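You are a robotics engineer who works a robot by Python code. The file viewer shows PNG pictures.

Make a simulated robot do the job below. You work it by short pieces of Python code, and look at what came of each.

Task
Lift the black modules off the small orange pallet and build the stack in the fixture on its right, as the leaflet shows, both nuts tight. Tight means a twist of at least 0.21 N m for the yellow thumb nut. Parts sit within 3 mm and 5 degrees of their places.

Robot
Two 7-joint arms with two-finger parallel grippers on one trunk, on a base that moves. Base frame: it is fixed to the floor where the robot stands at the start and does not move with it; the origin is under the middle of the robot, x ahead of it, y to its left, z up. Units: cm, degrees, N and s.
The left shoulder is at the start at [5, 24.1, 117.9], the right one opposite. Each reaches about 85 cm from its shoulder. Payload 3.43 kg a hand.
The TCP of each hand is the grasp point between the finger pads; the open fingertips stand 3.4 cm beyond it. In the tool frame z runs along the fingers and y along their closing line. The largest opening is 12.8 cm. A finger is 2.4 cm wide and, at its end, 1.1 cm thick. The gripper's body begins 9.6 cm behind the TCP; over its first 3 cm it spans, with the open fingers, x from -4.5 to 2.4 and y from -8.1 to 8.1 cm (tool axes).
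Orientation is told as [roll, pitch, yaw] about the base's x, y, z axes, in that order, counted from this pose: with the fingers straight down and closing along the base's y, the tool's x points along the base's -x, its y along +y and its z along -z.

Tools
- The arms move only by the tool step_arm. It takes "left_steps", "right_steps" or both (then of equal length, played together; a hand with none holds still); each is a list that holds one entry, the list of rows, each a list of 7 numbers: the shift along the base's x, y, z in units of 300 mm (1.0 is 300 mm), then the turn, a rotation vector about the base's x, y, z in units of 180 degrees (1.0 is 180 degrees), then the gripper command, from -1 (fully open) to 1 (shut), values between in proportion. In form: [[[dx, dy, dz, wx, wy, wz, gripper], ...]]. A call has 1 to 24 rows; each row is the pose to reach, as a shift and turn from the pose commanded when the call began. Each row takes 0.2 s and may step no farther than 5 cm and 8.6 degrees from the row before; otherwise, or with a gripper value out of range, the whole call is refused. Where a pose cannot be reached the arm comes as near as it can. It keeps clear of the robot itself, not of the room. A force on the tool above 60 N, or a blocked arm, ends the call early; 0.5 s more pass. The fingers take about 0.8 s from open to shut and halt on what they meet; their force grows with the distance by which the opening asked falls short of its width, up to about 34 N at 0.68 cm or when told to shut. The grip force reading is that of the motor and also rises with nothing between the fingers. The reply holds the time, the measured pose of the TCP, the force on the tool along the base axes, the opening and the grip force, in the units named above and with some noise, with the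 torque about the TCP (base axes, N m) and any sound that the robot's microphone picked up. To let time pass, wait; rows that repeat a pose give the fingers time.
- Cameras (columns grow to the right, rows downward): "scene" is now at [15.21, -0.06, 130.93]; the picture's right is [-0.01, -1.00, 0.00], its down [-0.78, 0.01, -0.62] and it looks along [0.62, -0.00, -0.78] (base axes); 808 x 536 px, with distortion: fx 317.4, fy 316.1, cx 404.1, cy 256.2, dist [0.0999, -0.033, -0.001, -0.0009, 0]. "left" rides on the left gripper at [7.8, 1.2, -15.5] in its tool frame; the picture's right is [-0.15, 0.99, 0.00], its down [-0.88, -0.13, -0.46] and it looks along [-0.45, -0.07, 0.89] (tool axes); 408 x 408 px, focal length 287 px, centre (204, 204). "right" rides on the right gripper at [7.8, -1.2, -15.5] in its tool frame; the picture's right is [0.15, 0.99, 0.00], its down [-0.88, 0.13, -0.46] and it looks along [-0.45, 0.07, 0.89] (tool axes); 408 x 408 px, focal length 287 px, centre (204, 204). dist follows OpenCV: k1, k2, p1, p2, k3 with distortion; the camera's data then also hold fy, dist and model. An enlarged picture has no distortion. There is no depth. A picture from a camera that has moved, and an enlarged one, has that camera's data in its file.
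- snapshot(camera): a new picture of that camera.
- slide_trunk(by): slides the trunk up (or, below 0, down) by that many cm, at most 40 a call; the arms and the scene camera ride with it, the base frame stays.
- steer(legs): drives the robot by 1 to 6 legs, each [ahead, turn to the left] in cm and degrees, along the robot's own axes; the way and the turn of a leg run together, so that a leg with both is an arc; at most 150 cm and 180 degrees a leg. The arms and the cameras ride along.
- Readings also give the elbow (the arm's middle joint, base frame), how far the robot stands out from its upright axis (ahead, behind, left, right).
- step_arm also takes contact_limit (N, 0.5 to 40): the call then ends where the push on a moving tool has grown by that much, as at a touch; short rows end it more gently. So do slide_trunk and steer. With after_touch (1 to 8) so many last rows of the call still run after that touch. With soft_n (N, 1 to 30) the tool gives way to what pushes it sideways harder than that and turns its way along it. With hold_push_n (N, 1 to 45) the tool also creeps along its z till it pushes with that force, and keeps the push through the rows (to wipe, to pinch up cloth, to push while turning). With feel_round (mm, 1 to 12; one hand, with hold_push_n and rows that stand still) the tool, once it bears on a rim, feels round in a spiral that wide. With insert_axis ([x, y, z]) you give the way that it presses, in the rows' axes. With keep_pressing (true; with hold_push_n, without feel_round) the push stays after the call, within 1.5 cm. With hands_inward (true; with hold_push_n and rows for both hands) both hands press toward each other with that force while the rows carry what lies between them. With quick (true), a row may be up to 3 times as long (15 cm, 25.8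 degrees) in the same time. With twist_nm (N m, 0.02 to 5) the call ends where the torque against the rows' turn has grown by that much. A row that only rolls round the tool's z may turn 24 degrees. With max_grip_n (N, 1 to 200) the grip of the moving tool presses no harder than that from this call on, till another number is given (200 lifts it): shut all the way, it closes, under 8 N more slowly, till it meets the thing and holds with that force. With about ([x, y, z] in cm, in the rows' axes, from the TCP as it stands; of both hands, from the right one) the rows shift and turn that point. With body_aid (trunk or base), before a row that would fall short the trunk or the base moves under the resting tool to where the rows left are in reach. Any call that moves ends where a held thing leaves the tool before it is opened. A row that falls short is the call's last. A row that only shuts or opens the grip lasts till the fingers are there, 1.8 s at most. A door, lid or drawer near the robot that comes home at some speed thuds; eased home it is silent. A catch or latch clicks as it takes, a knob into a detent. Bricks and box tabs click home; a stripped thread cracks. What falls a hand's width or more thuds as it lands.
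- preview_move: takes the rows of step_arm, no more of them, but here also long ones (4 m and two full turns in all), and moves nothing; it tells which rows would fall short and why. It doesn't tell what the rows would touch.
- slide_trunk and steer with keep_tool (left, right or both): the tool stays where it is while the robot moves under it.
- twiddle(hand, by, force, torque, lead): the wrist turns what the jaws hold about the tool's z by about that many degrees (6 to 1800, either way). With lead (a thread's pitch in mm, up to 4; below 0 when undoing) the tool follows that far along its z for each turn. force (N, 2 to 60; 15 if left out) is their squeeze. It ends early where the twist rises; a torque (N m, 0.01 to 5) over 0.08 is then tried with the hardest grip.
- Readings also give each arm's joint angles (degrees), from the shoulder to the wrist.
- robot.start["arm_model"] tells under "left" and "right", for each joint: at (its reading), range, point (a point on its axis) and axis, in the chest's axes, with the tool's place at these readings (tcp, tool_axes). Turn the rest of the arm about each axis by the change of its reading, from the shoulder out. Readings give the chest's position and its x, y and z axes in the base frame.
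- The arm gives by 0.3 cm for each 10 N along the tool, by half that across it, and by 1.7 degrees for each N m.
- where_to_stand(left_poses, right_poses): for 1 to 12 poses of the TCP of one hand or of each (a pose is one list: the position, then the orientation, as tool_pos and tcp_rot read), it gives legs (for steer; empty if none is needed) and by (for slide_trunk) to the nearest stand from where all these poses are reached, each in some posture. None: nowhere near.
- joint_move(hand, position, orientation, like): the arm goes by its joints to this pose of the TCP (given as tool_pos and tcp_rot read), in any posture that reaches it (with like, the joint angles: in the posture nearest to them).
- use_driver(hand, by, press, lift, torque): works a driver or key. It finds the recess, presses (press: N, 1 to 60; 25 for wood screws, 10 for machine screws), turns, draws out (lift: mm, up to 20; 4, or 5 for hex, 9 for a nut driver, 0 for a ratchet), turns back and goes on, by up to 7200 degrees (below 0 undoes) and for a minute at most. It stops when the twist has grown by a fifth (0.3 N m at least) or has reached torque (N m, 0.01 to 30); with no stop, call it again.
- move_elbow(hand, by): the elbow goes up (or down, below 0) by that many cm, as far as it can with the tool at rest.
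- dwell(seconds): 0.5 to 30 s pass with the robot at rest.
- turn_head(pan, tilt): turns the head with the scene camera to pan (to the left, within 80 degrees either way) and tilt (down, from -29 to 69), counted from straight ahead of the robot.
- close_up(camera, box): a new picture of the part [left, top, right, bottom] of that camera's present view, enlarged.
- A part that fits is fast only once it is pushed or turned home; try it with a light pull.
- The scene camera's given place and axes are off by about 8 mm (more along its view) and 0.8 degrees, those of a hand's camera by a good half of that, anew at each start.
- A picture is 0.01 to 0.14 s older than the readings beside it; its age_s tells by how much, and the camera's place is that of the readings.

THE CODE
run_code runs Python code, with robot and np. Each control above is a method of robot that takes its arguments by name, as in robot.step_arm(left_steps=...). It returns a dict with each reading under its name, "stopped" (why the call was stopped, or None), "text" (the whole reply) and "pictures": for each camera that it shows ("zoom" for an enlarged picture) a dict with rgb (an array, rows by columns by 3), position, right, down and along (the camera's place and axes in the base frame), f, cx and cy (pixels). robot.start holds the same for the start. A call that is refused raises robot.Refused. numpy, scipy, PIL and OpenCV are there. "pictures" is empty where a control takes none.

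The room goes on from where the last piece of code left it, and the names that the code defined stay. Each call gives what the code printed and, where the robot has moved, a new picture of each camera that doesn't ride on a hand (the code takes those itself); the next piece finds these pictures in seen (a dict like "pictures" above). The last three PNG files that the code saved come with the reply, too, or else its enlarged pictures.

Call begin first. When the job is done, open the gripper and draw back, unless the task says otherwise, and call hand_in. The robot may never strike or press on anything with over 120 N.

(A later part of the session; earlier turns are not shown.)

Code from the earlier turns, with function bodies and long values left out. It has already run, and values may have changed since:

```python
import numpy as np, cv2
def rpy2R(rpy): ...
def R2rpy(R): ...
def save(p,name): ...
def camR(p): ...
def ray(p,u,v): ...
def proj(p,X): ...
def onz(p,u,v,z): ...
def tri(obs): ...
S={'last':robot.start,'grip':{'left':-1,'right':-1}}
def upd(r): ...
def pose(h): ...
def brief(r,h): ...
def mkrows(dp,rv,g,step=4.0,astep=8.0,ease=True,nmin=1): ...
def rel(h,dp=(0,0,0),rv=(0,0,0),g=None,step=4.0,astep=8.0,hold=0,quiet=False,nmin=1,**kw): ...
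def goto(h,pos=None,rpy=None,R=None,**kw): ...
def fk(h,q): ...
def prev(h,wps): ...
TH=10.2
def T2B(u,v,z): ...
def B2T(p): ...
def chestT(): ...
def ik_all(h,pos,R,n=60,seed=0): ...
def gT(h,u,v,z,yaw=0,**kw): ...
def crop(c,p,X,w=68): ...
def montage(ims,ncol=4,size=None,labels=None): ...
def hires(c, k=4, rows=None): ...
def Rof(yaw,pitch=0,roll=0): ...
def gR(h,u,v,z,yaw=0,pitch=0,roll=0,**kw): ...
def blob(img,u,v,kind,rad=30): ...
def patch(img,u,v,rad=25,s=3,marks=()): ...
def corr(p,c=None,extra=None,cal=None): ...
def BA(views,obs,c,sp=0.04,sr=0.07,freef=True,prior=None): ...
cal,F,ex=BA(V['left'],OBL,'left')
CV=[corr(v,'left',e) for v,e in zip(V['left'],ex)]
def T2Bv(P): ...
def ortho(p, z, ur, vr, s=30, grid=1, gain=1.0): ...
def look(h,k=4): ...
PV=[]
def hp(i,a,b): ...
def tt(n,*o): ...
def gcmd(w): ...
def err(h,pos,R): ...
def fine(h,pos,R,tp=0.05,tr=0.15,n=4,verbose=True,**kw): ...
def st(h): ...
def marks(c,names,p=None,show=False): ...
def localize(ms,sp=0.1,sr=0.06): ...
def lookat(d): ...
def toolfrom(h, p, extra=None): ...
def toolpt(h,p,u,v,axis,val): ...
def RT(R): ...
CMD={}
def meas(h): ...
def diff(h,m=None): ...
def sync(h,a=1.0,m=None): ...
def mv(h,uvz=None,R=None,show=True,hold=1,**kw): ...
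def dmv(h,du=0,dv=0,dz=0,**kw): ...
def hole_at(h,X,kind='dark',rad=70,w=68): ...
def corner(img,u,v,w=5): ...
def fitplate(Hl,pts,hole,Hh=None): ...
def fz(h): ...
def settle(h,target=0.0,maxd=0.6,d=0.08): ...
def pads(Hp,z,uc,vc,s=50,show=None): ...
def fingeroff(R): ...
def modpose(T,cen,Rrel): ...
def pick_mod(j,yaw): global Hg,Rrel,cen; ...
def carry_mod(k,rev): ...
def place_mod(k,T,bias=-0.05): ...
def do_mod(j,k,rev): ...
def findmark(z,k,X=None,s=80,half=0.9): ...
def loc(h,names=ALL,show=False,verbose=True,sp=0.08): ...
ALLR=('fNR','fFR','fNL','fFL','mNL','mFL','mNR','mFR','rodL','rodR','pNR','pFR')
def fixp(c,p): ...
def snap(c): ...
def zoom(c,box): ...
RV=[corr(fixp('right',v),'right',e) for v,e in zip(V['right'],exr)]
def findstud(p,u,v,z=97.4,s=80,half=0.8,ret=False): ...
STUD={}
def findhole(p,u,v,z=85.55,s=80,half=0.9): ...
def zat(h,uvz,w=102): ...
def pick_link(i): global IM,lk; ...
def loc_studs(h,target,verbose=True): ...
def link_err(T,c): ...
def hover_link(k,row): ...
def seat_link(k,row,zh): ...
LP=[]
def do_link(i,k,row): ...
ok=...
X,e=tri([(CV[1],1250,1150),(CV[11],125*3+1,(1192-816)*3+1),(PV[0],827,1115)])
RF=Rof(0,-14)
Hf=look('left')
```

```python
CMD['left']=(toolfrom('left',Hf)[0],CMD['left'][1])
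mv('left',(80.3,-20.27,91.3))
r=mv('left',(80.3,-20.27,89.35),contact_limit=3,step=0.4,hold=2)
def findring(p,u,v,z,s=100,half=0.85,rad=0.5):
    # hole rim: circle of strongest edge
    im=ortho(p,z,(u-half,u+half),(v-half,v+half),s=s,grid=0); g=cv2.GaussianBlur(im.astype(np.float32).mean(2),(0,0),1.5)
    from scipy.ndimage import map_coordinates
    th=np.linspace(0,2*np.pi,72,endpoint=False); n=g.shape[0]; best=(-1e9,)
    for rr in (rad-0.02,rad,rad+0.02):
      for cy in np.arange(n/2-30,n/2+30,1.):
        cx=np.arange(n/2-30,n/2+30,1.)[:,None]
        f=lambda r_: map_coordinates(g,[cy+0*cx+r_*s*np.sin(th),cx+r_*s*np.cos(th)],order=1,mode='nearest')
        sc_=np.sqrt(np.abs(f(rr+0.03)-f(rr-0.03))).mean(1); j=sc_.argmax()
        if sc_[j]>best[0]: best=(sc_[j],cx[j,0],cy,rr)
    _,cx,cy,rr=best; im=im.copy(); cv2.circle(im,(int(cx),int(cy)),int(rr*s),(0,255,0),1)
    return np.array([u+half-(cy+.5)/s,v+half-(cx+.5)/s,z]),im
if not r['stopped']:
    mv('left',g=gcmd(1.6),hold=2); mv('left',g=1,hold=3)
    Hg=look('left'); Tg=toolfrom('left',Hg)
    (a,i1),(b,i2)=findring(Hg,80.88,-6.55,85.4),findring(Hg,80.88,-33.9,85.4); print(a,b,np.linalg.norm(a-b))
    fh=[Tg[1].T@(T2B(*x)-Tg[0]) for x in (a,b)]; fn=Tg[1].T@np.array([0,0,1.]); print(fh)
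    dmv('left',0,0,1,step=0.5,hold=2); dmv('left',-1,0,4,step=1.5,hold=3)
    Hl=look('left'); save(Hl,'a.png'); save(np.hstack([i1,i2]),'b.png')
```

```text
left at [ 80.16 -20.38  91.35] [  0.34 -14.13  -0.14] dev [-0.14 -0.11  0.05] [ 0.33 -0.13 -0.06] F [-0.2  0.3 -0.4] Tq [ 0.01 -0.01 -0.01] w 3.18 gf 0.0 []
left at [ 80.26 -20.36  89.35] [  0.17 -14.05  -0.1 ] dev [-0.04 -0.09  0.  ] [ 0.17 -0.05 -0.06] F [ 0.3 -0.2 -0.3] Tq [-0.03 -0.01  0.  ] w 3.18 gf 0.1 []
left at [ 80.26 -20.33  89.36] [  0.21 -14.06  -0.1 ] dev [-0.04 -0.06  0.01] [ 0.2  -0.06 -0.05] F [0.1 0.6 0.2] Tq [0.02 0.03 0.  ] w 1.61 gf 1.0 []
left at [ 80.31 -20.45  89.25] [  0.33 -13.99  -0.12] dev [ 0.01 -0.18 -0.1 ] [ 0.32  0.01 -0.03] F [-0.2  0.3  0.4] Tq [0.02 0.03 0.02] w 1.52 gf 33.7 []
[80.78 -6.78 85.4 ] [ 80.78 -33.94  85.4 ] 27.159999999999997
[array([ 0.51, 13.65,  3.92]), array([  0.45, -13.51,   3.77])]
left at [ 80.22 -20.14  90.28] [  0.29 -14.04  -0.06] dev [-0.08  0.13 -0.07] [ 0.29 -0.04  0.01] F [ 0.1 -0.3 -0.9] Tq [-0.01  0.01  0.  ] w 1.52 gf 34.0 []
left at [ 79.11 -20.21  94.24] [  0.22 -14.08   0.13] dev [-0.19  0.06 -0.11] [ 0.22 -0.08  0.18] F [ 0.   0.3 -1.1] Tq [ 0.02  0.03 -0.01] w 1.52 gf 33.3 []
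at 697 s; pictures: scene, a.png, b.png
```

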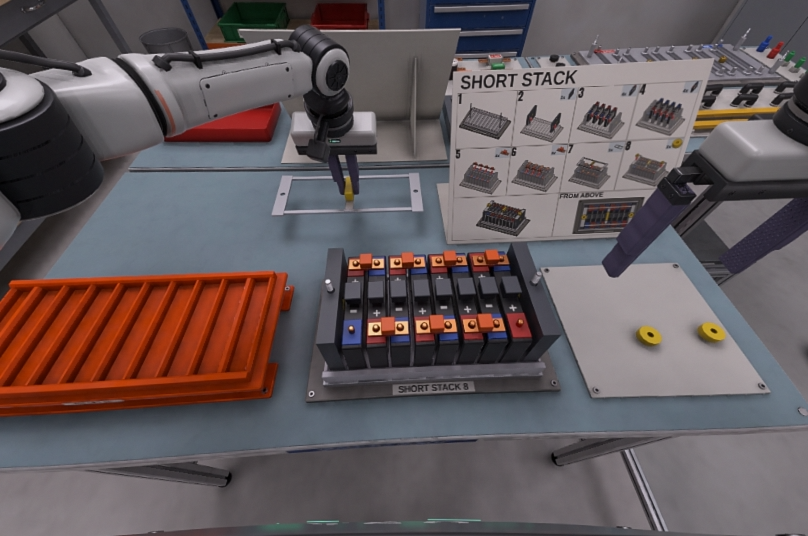

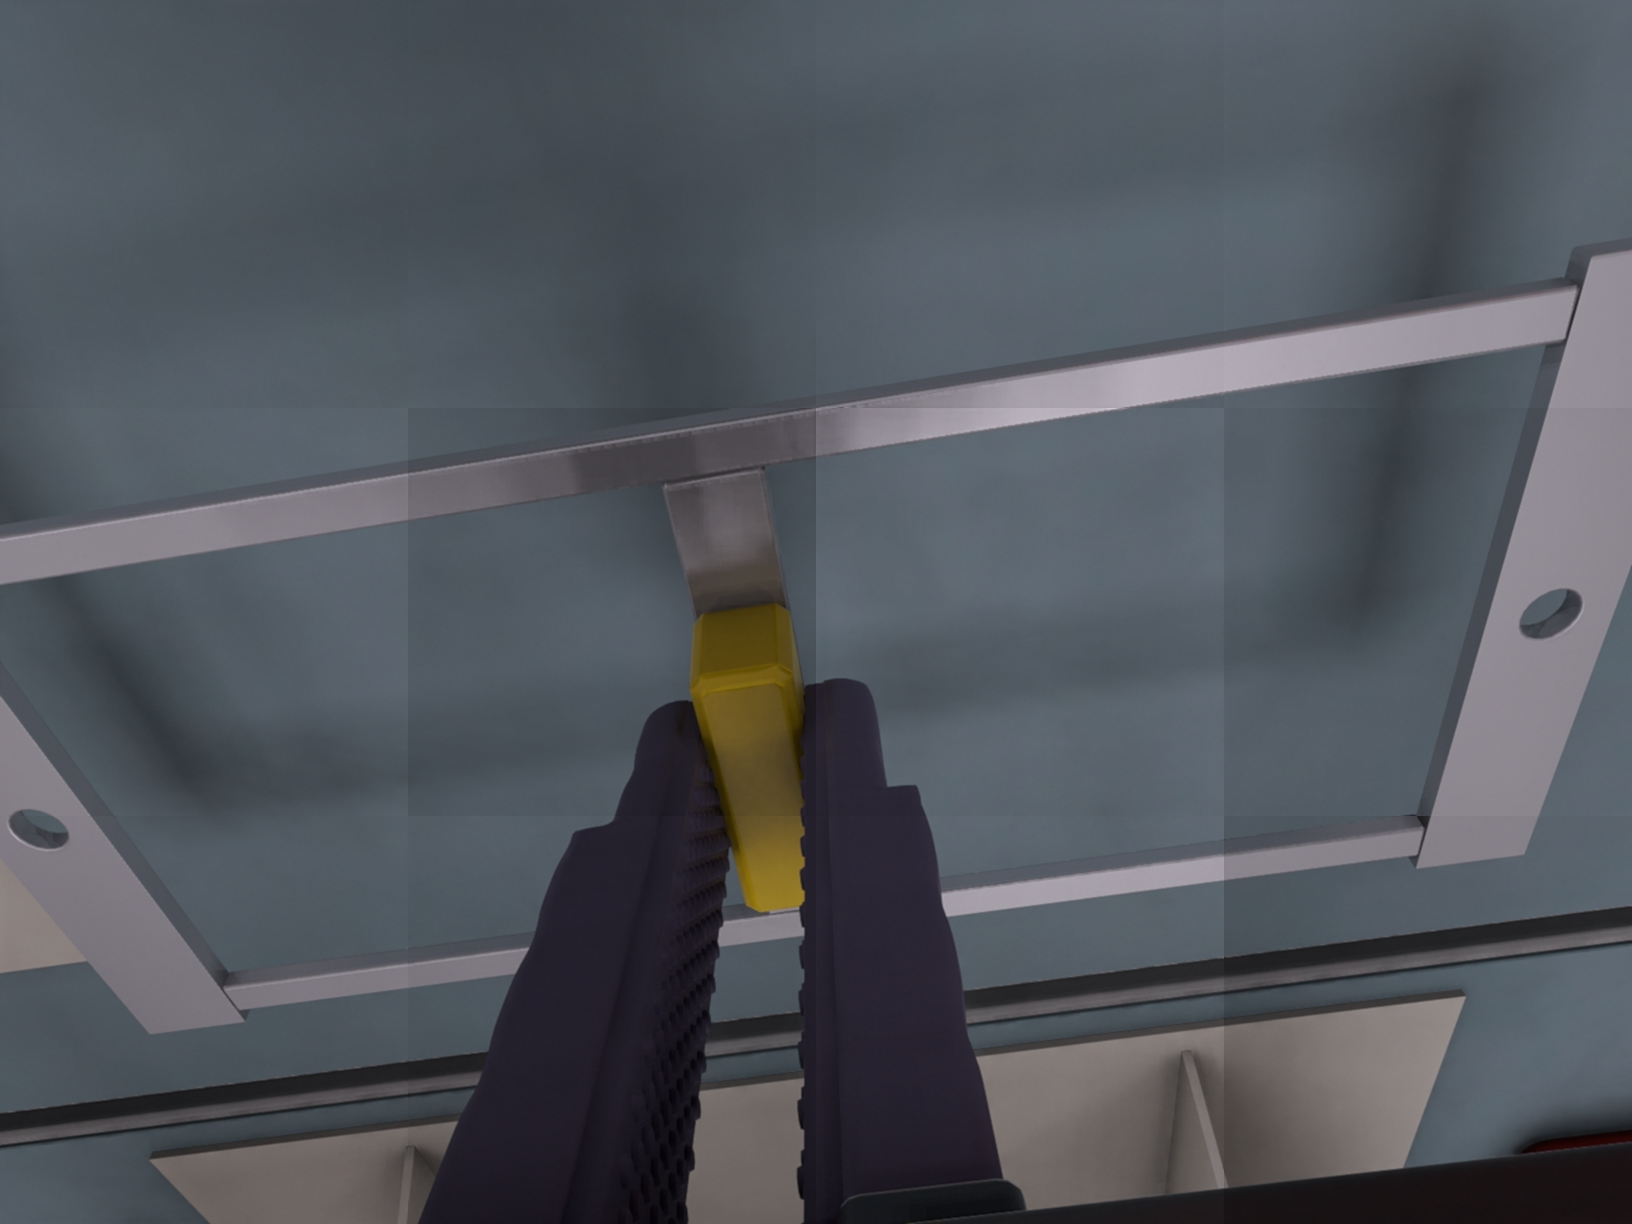

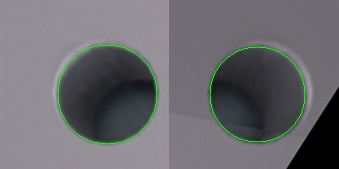

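```python
camT=Tg[1].T@(Hg['position']-Tg[0]); k_=27.40/np.linalg.norm(fh[0]-fh[1]); fh=[camT+(x-camT)*k_ for x in fh]; print(fh)
def frame_in(Hl):
    T=toolfrom('left',Hl); out=[]
    for x in fh:
        P=B2T(T[0]+T[1]@x); q,im=findring(Hl,*P); out.append((q-P).round(2))
    return out
print('shift in hand',frame_in(Hl))
mv('left',(72,-20.2,107),step=3); mv('left',(58,-22,108),step=3); mv('left',(50.4,-34.05,107.7),step=3,hold=3)
T,e=loc('left',show=True); Hl=corr(hires('left'),'left',e); save(Hl,'a.png')
print([B2T(T[0]+T[1]@x) for x in fh],B2T(F['rodL']),B2T(F['rodR']), frame_in(Hl))
```

```text
[array([ 0.44, 13.75,  4.09]), array([  0.38, -13.65,   3.94])]
shift in hand [array([0.01, 0.  , 0.  ]), array([-0.01,  0.01,  0.  ])]
left at [ 72.01 -20.36 106.94] [  0.24 -14.01  -0.13] dev [ 0.01 -0.16 -0.06] [ 0.23 -0.01 -0.07] F [-0.   0.3 -0.7] Tq [0.02 0.01 0.01] w 1.52 gf 33.7 []
left at [ 57.94 -22.05 107.73] [  0.29 -14.01  -0.01] dev [-0.06 -0.05 -0.27] [ 0.28 -0.01  0.06] F [-0.1 -0.3 -1. ] Tq [-0.06  0.    0.  ] w 1.52 gf 34.8 []
left at [ 50.34 -34.08 107.56] [  0.23 -14.02  -0.02] dev [-0.06 -0.03 -0.14] [ 0.22 -0.02  0.04] F [-0.1 -0.  -0.8] Tq [0.02 0.01 0.01] w 1.52 gf 34.8 []
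loc [] res 0.0 e [0. 0. 0.] [0. 0. 0.] tool [ 50.34 -34.08 107.56] [  0.23 -14.02  -0.02]
[array([ 50.89, -20.31, 103.54]), array([ 50.93, -47.71, 103.59])] [ 50.89 -20.28 100.61] [ 50.91 -47.71 100.61] [array([0.02, 0.01, 0.  ]), array([-0.02,  0.02,  0.  ])]
at 702 s; pictures: scene, a.png
```

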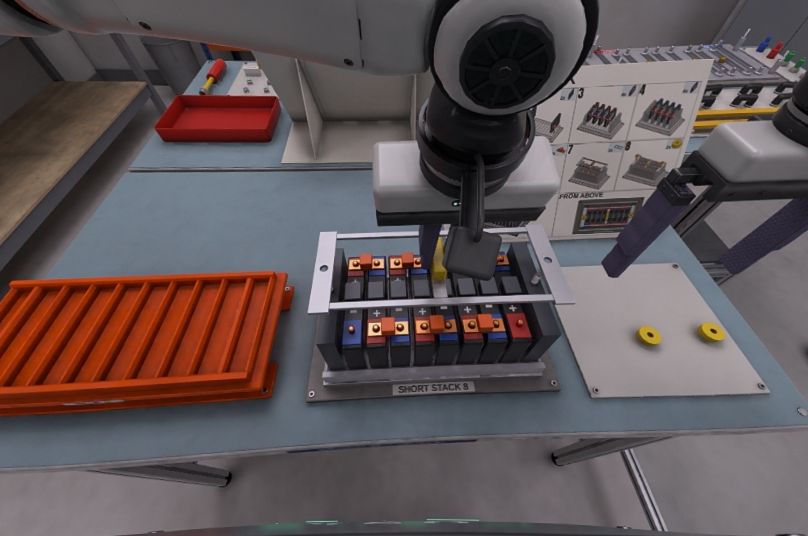

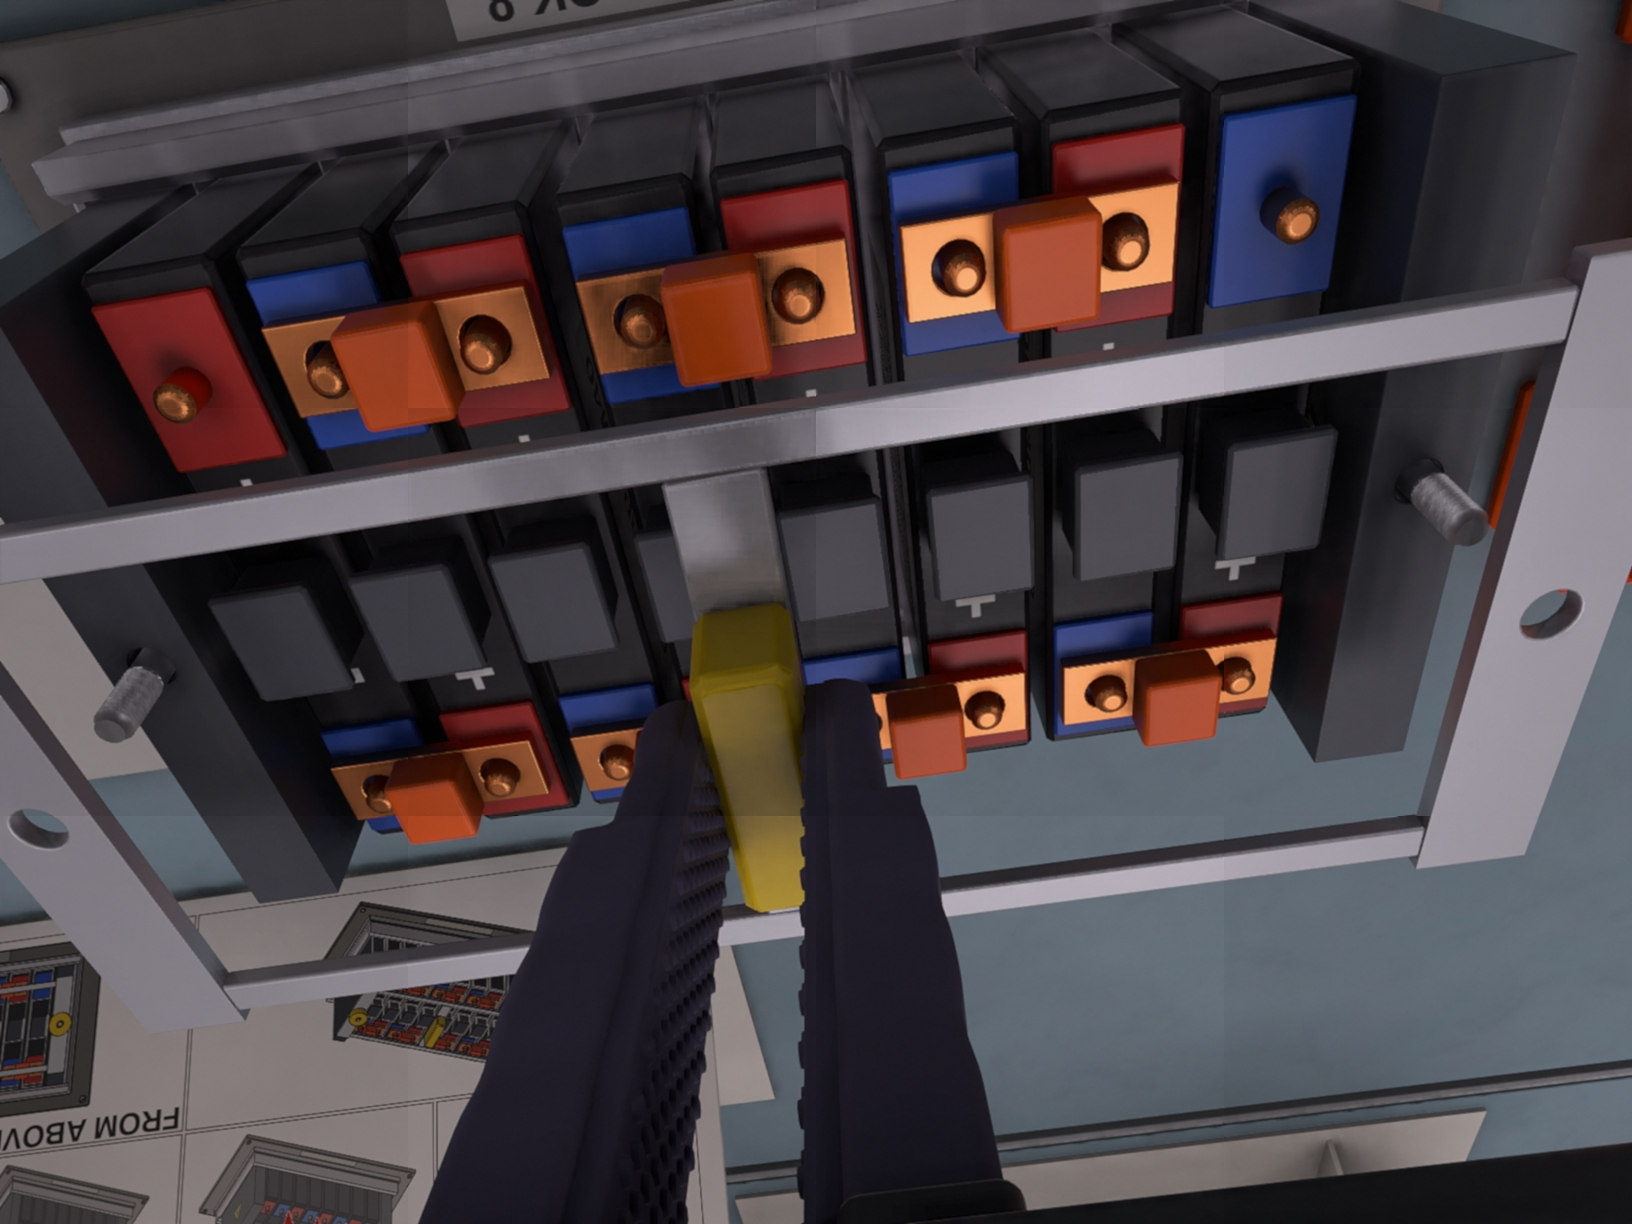

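```python
ims=[]
for k in ('rodL','rodR'):
    P=B2T(F[k]); q,im=findring(Hl,*P,rad=0.28); ims.append(cv2.resize(im,(400,400))); print(k,q,q-P)
for k in [(0,0),(7,0)]: print(findstud(Hl,*STUD[k],z=97.35),STUD[k])
save(np.hstack(ims),'a.png')
```

```text
rodL [ 50.65 -20.32 100.61] [-0.24 -0.04  0.  ]
rodR [ 50.92 -47.62 100.61] [0.01 0.09 0.  ]
(array([ 45.74, -23.11,  97.35]), 0.408203125, np.float64(0.973138063892012)) [ 45.73 -23.15]
(array([ 45.78, -44.79,  97.35]), 0.43851562499999996, np.float64(0.9720639727277665)) [ 45.73 -44.82]
at 702 s; pictures: a.png
```

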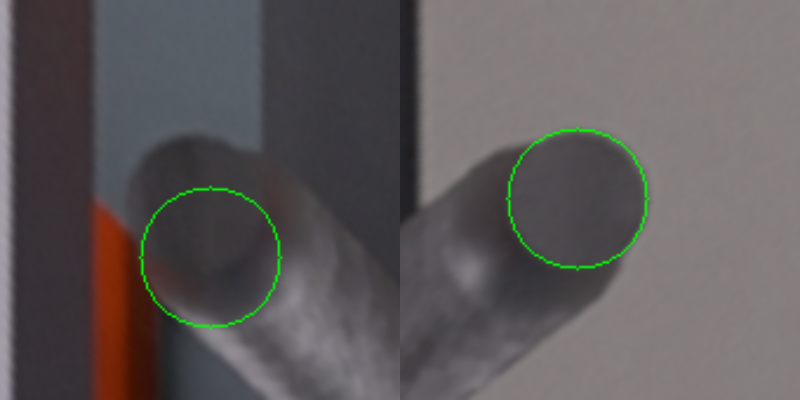

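```python
CMD['left']=(T[0],CMD['left'][1])
dmv('left',0.0,0.05,-1.8,step=0.9,hold=2)
r=dmv('left',0,0,-2.8,contact_limit=3,step=0.25,hold=2)
T=meas('left'); print([B2T(T[0]+T[1]@x) for x in fh])
save(cv2.resize(look('left')['rgb'],None,fx=.75,fy=.75,interpolation=cv2.INTER_AREA),'a.png')
```

```text
left at [ 50.36 -34.03 105.91] [  0.31 -14.13  -0.1 ] dev [ 0.02 -0.    0.15] [ 0.3  -0.13 -0.02] F [-0.1  0.1 -1. ] Tq [ 0.02 -0.01 -0.01] w 1.52 gf 33.9 []
left at [ 50.22 -34.05 103.06] [  0.33 -14.    -0.19] dev [-0.11 -0.03  0.1 ] [ 0.32  0.   -0.11] F [ 0.  -0.1 -1.6] Tq [0.01 0.03 0.01] w 1.52 gf 33.9 []
[array([ 50.81, -20.28,  99.07]), array([ 50.78, -47.68,  99.07])]
at 706 s; pictures: scene, a.png
```

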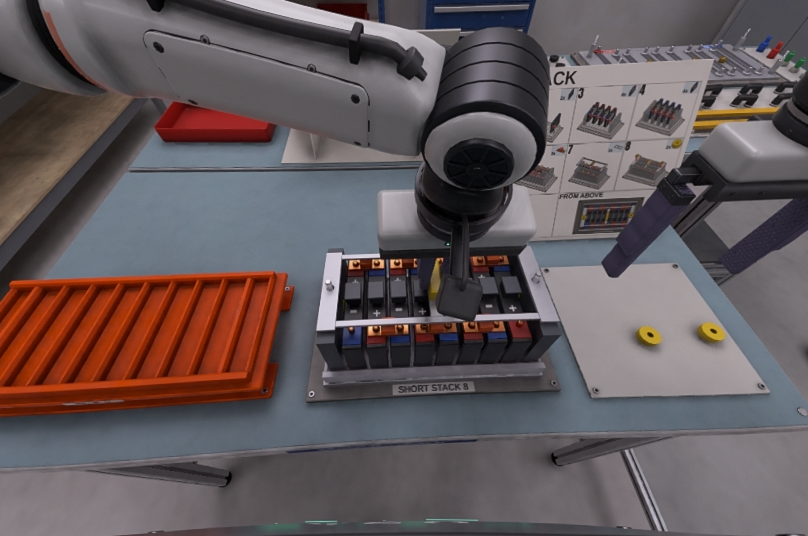

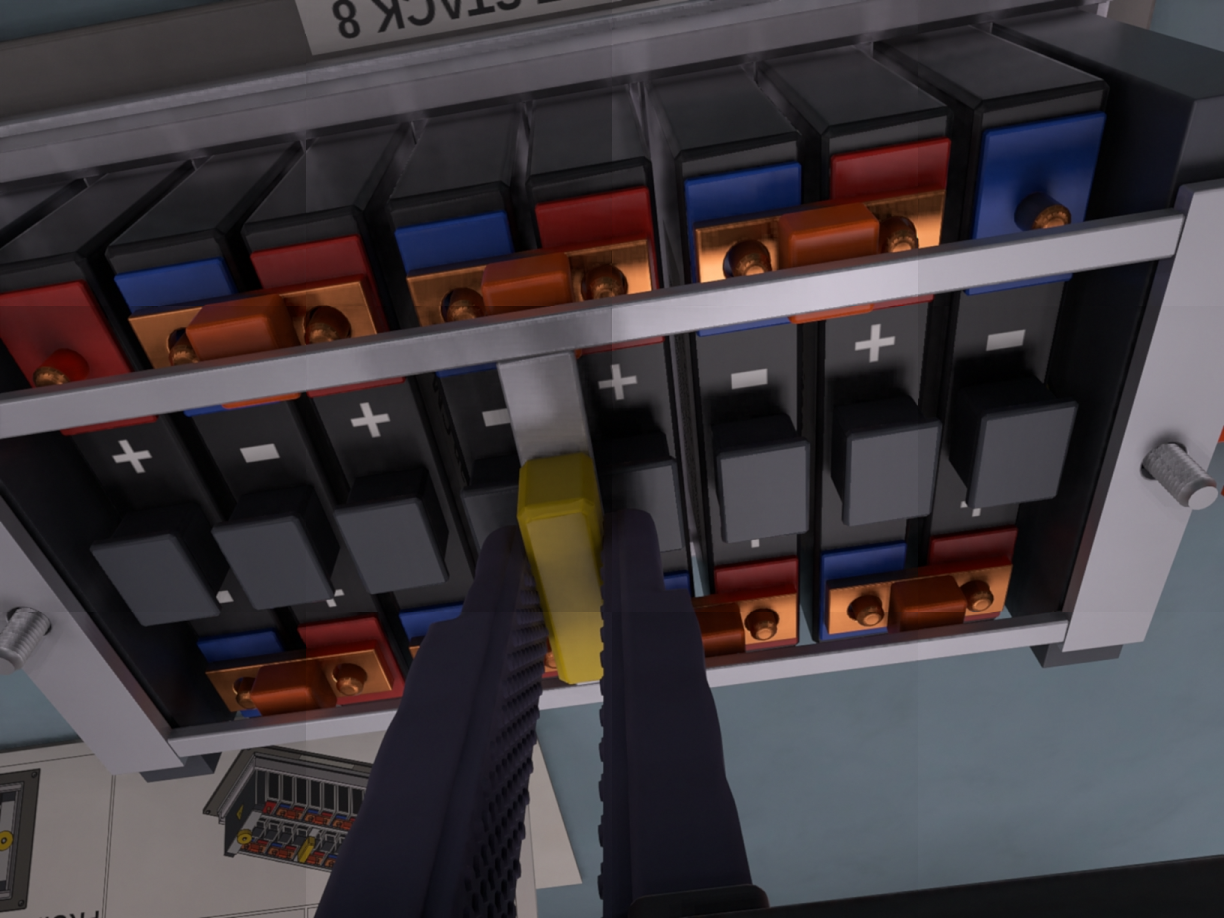

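```python
if settle('left',1.0,maxd=0.9,d=0.08):
    T=meas('left'); print([B2T(T[0]+T[1]@x) for x in fh])
    mv('left',g=gcmd(3.0),hold=2); dmv('left',-1,0,6,step=2)
    mv('left',(53,-34,113),Rof(0),g=-1,hold=3)
    T,e=loc('left'); Hl=corr(hires('left'),'left',e); save(ortho(Hl,98.6,(42,60),(-50,-18),s=50),'a.png'); Htop=Hl
    mv('left',(56,-10,110),show=False); mv('left',(55,5,109),show=False)
    save(zoom('scene',[295,225,575,410]),'b.png')
```

```text
settled after 0.4 fz 2.47 z 102.56
[array([ 50.96, -20.31,  98.78]), array([ 50.97, -47.71,  98.85])]
left at [ 50.29 -34.17 102.62] [  0.15 -14.07  -0.  ] dev [-0.05 -0.14  0.06] [ 0.15 -0.07  0.03] F [ 0.1 -0.1  1.2] Tq [0.04 0.01 0.  ] w 3.02 gf 0.1 []
left at [ 49.31 -33.99 108.74] [  0.13 -14.12  -0.01] dev [-0.02  0.04  0.18] [ 0.12 -0.12  0.02] F [ 0.2  1.  -0.6] Tq [0.   0.01 0.02] w 3.02 gf 0.1 []
left at [ 52.99 -33.95 113.01] [-0.31  0.27 -0.06] dev [-0.01  0.05  0.01] [-0.31  0.27 -0.06] F [-0.   0.2  0.2] Tq [-0.02  0.02  0.  ] w 12.78 gf 0.1 []
loc ['fNR', 'mFL', 'pFR', 'rodL'] res 0.19 e [ 0.05 -0.02  0.04] [ 0.05 -0.03 -0.03] tool [ 53.05 -33.96 113.06] [-0.27  0.23 -0.09]
at 717 s; pictures: scene, a.png, b.png
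```

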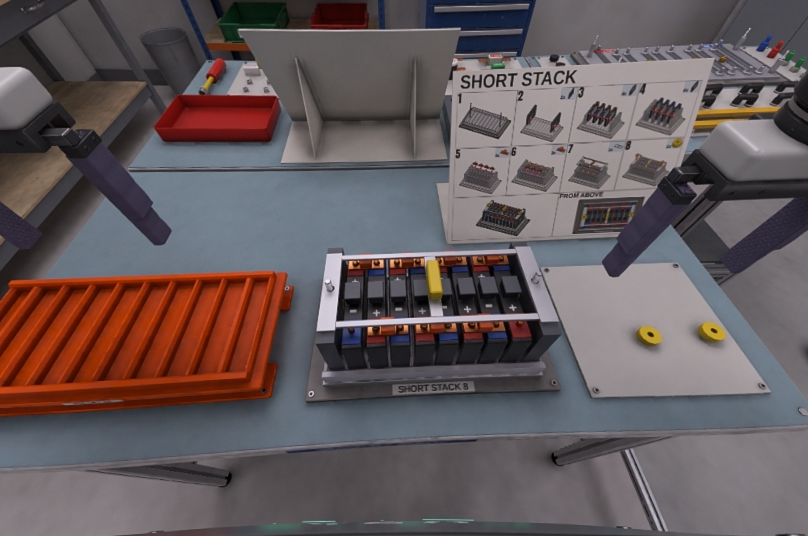

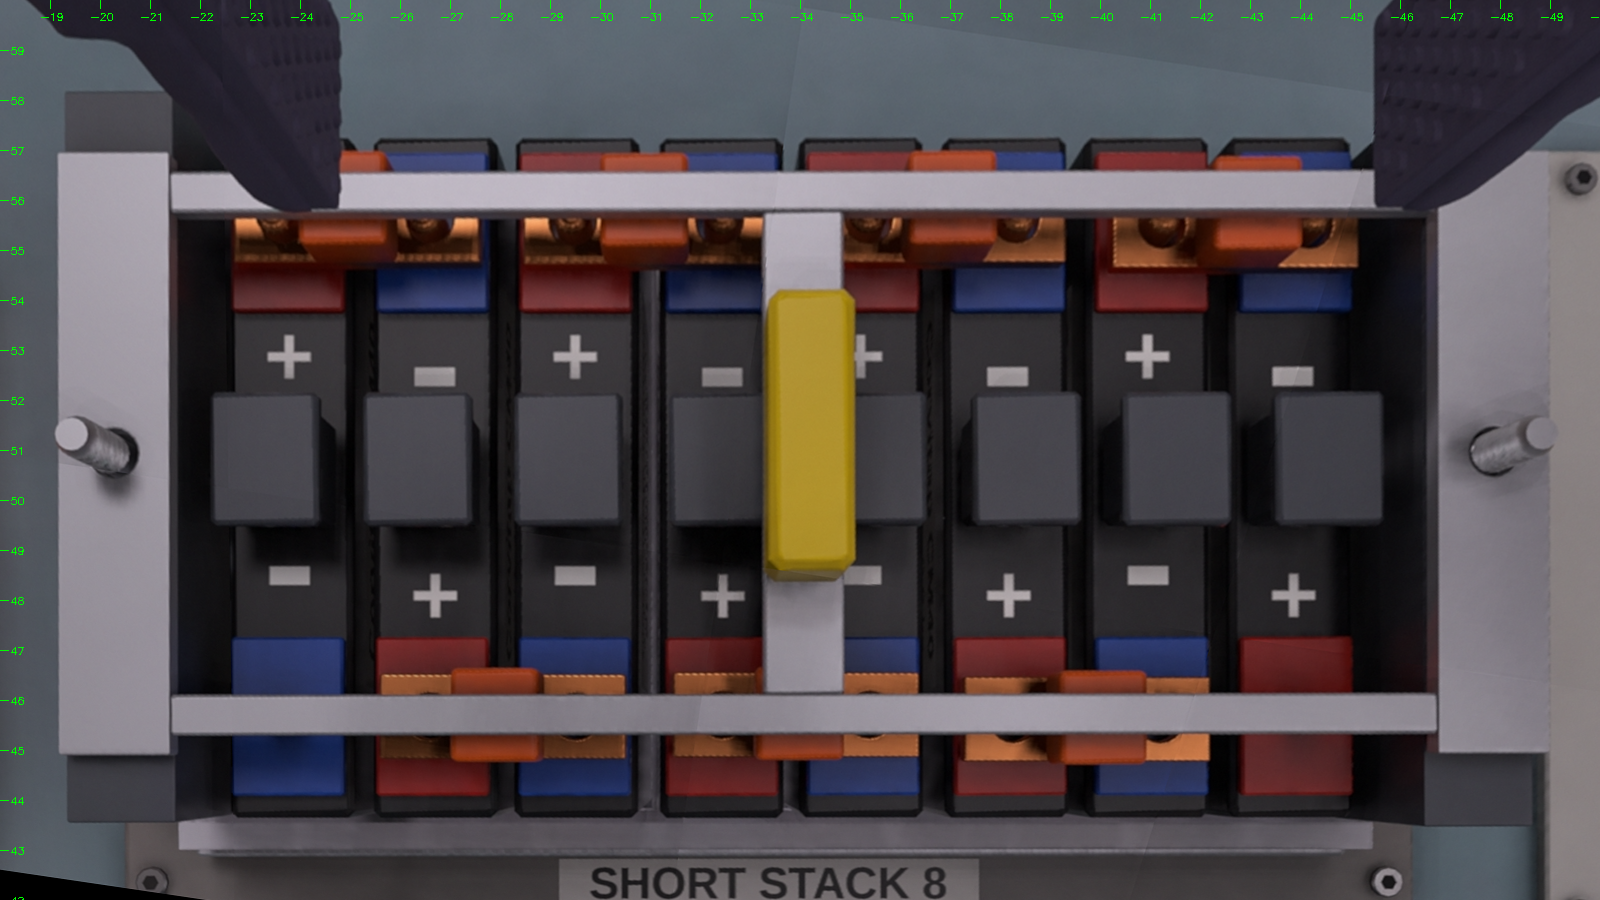

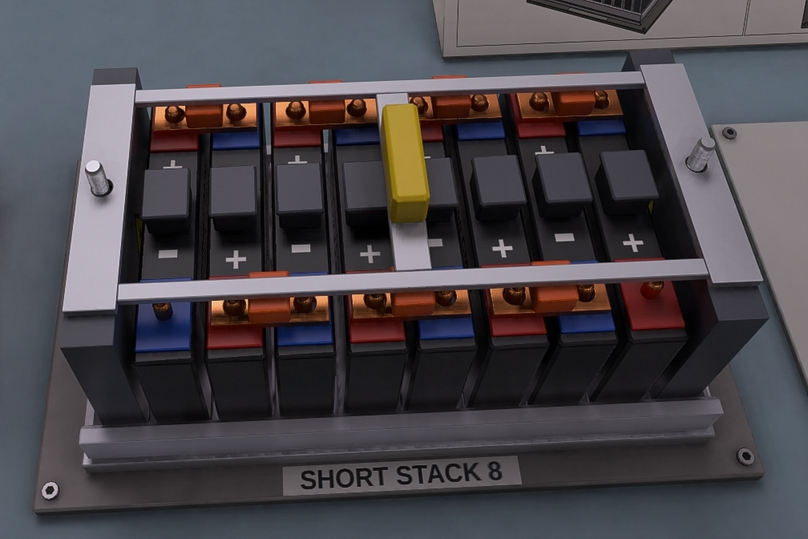

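```python
CMD['right']=(meas('right')[0],CMD['right'][1])
mv('right',(48,-68.2,99),Rof(90),g=gcmd(4.2),show=False); mv('right',(47.9,-68.25,92),hold=3)
T,e=loc('right',ALLR); Hn=corr(hires('right'),'right',e); save(Hn,'a.png')
def nutfit(p,u,v,z,s=80,half=2.2):
    im=ortho(p,z,(u-half,u+half),(v-half,v+half),s=s,grid=0); return im
save(np.hstack([nutfit(p,47.85,-68.25,86.9) for p in (Hn,RV[1],RV[3],RV[4])]),'b.png')
```

```text
right at [ 47.94 -67.92  92.  ] [ 0.1   0.17 90.13] dev [ 0.04  0.33 -0.  ] [-0.17  0.1   0.13] F [ 0.  -0.1 -0.8] Tq [-0.02  0.01 -0.01] w 4.19 gf 0.0 []
loc [] res 0.0 e [0. 0. 0.] [0. 0. 0.] tool [ 47.94 -67.92  92.  ] [ 0.1   0.17 90.13]
at 721 s; pictures: scene, a.png, b.png
```

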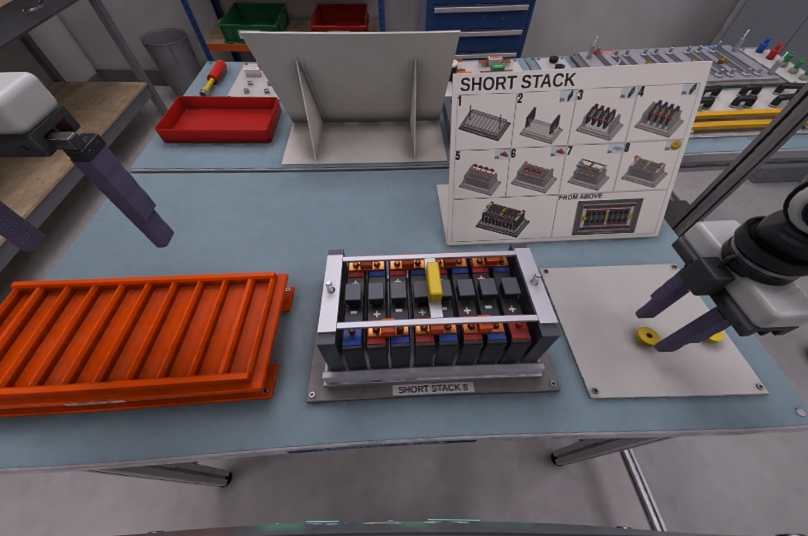

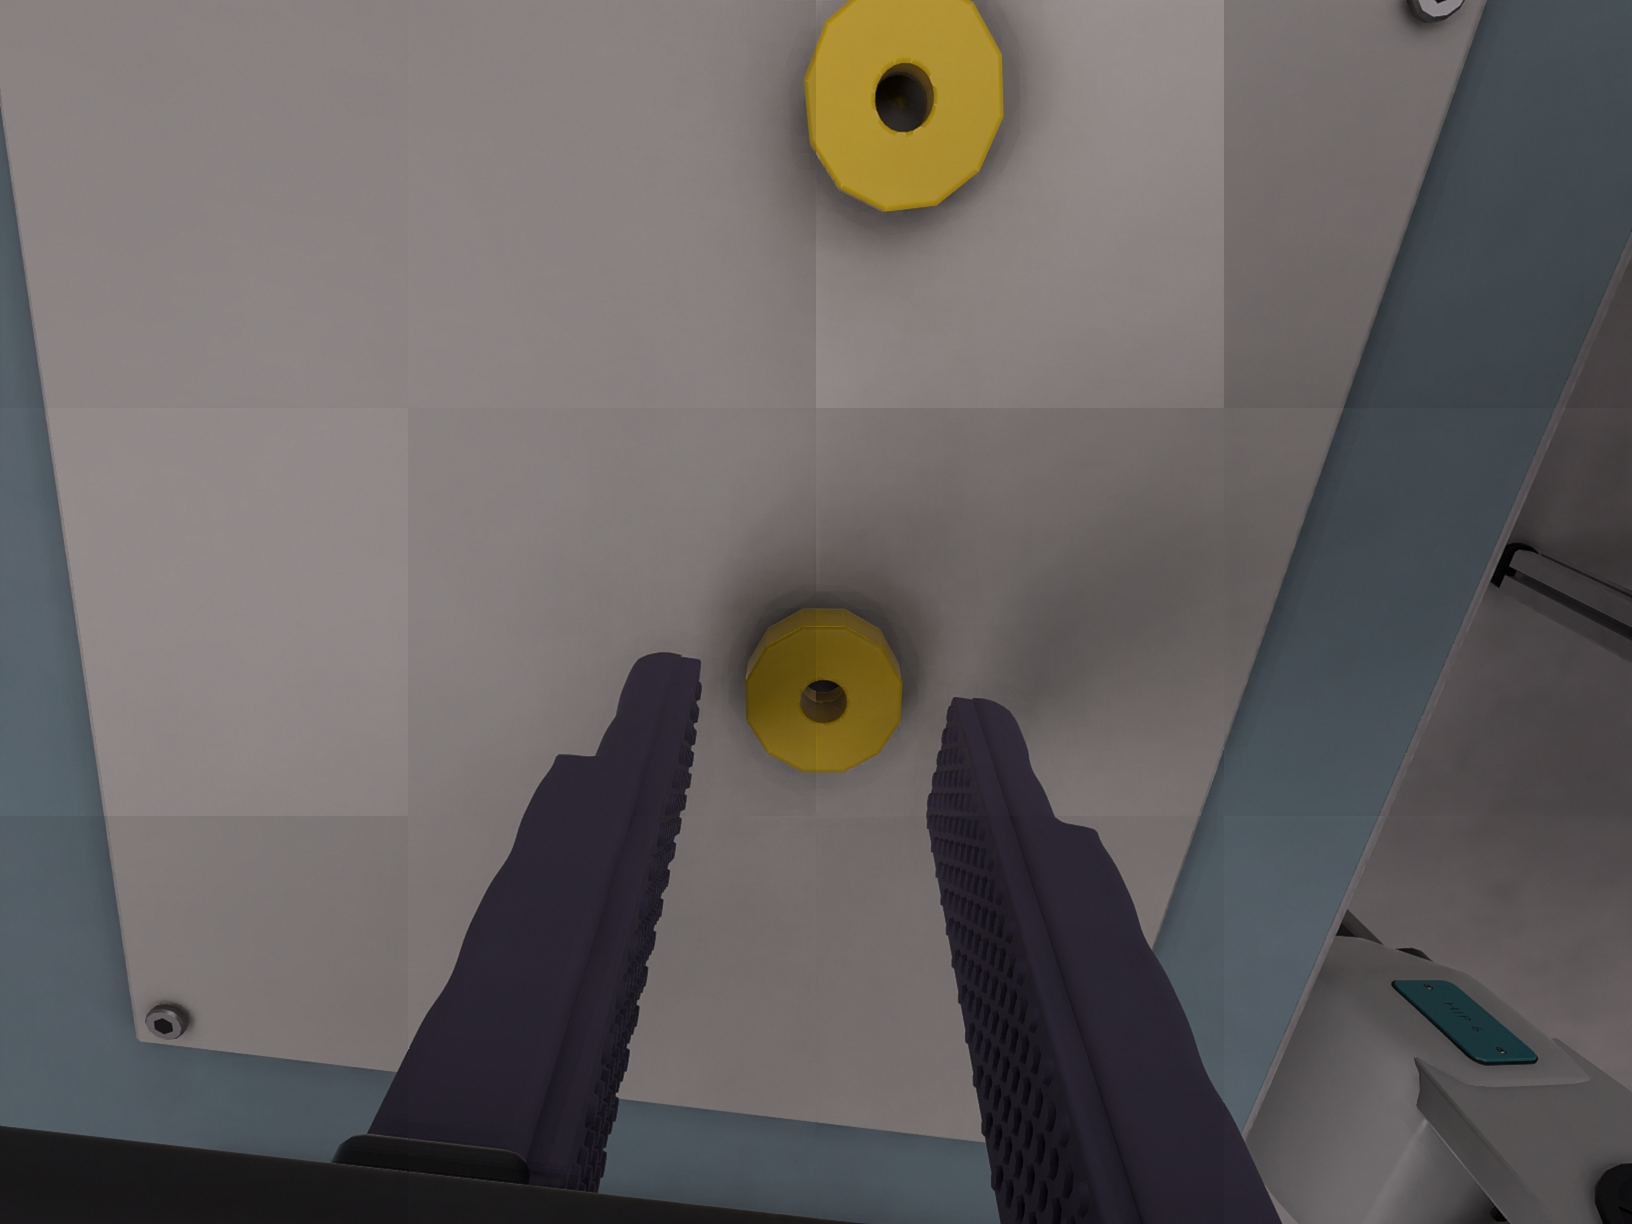

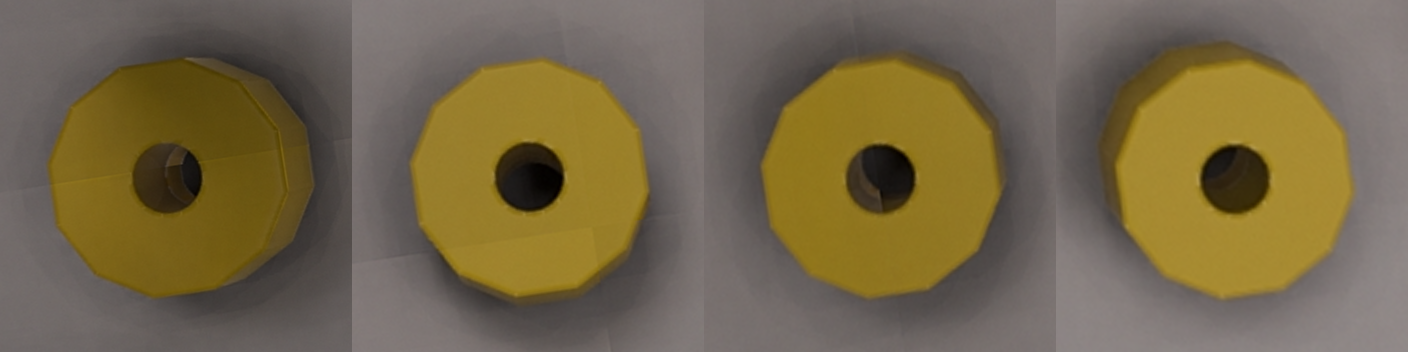

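```python
def nuthole(u,v,z=86.9):
    zz=zat('right',(u,v,z),68); q,im=findring(zz,u,v,z,rad=0.43); T=toolfrom('right',zz); return q,T,im
def pick_nut(u,v,yaw):
    global nt,IM
    IM=[]
    mv('right',(u,v,91.5),Rof(yaw),g=gcmd(4.0),hold=2,show=False)
    q,T,im=nuthole(u,v); IM.append(im); print('nut',q,'tool',B2T(T[0]),RT(T[1])); CMD['right']=(T[0],CMD['right'][1])
    r=mv('right',(q[0],q[1],90.6),show=False)
    r=mv('right',(q[0],q[1],89.15),contact_limit=3,step=0.4,hold=2,show=False)
    if r['stopped']: return False
    for it in range(3):
        q,T,im=nuthole(u,v); d=B2T(T2B(*q)-T[0]); print('off',d)
        if np.abs(d[:2]).max()<0.05: break
        dmv('right',d[0]*0.8,d[1]*0.8,0,hold=2,show=False)
    mv('right',g=gcmd(2.95),hold=2,show=False); r=mv('right',g=1,hold=3)
    q,T,im=nuthole(u,v); IM.append(im); nt=T[1].T@(T2B(*q)-T[0]); print('nut top in tool',nt,RT(T[1]))
    dmv('right',0,0,1.5,step=0.75,show=False); dmv('right',0,0,4,step=2,hold=2)
    IM.append(zoom('right',[153,140,255,242])['rgb']); return True
print(pick_nut(47.84,-68.2,99)); save(montage(IM,3,400),'a.png')
```

```text
nut [ 47.83 -68.35  86.9 ] tool [ 47.91 -68.02  91.38] [ 0.04  0.16 99.03]
off [-0.    0.04 -2.35]
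right at [ 47.84 -68.28  89.26] [ 0.04  0.12 99.  ] dev [0.01 0.07 0.11] [-0.13  0.02  0.  ] F [-0.  -0.   0.2] Tq [ 0.04  0.01 -0.01] w 2.9 gf 30.2 []
nut top in tool [-0.06  0.01  2.36] [ 0.04  0.12 99.  ]
right at [ 47.81 -68.34  94.86] [ 0.03  0.17 98.89] dev [-0.02  0.    0.21] [-0.17 -0.   -0.11] F [-0.1 -0.1  0.4] Tq [-0.03 -0.01  0.01] w 2.9 gf 31.0 []
True
at 729 s; pictures: scene, a.png
```

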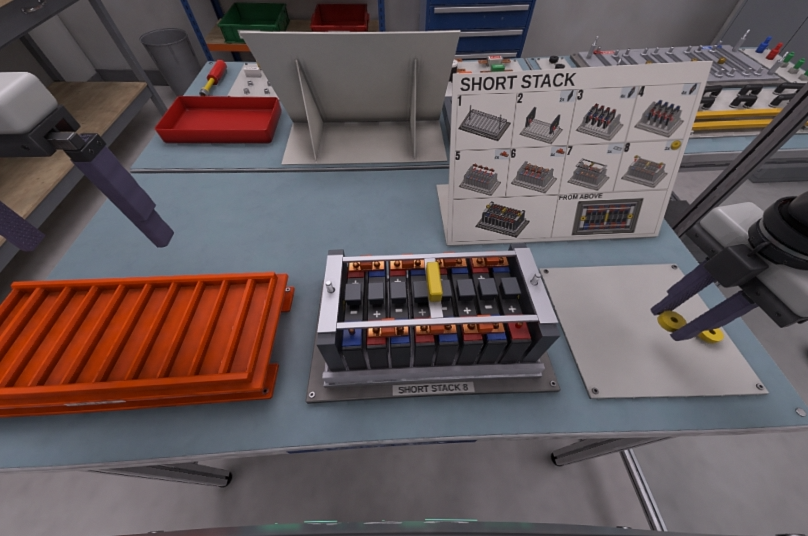

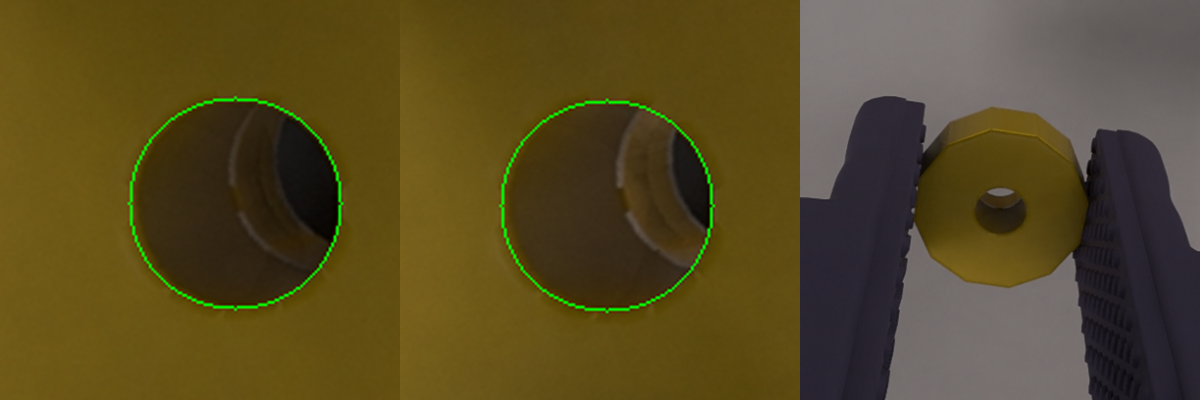

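```python
def rod_err(k,show=None):
    P=B2T(F[k]); z=zat('right',P,68); T=toolfrom('right',z)
    r=findmark(z,k); q,im=findring(z,*P,rad=0.28)
    if r is not None and r[2]>0.9 and 0.21<r[1]<0.3: q=B2T(r[0]); tag='disc'
    else: tag='ring'
    nb=B2T(T[0]+T[1]@(nt+[0,0,1.5])); print(k,tag,'rod',q,'nut bottom',nb,'rot',RT(T[1])); return q-nb,T,im
mv('right',(49,-62,108.8),show=False); mv('right',R=Rof(180),astep=20,show=False)
mv('right',(50.9,-47.7,108.8),hold=3); print(S['last']['right_joint angles'])
d,T,im=rod_err('rodR'); T2,e=loc('right',ALLR); print(B2T(T2[0]+T2[1]@(nt+[0,0,1.5])))
save(look('right'),'a.png'); save(cv2.resize(im,(400,400)),'b.png')
```

```text
right at [ 50.73 -47.75 109.01] [  0.18  -0.12 179.78] dev [-0.17 -0.05  0.21] [-0.18  0.12 -0.22] F [ 0.3  0.4 -0.4] Tq [-0.    0.04 -0.01] w 2.9 gf 30.5 []
[99.3, 45.8, -79.1, 115.1, 103.6, -103.2, -110.6]
rodR disc rod [ 50.93 -47.85 100.61] nut bottom [ 50.66 -47.77 105.15] rot [  0.18  -0.12 179.78]
loc ['fFR', 'mFL', 'rodR'] res 0.47 e [0.01 0.16 0.11] [-0.05 -0.02 -0.03] tool [ 50.74 -47.6  109.12] [  0.24  -0.1  179.75]
[ 50.68 -47.63 105.25]
at 733 s; pictures: scene, a.png, b.png
```

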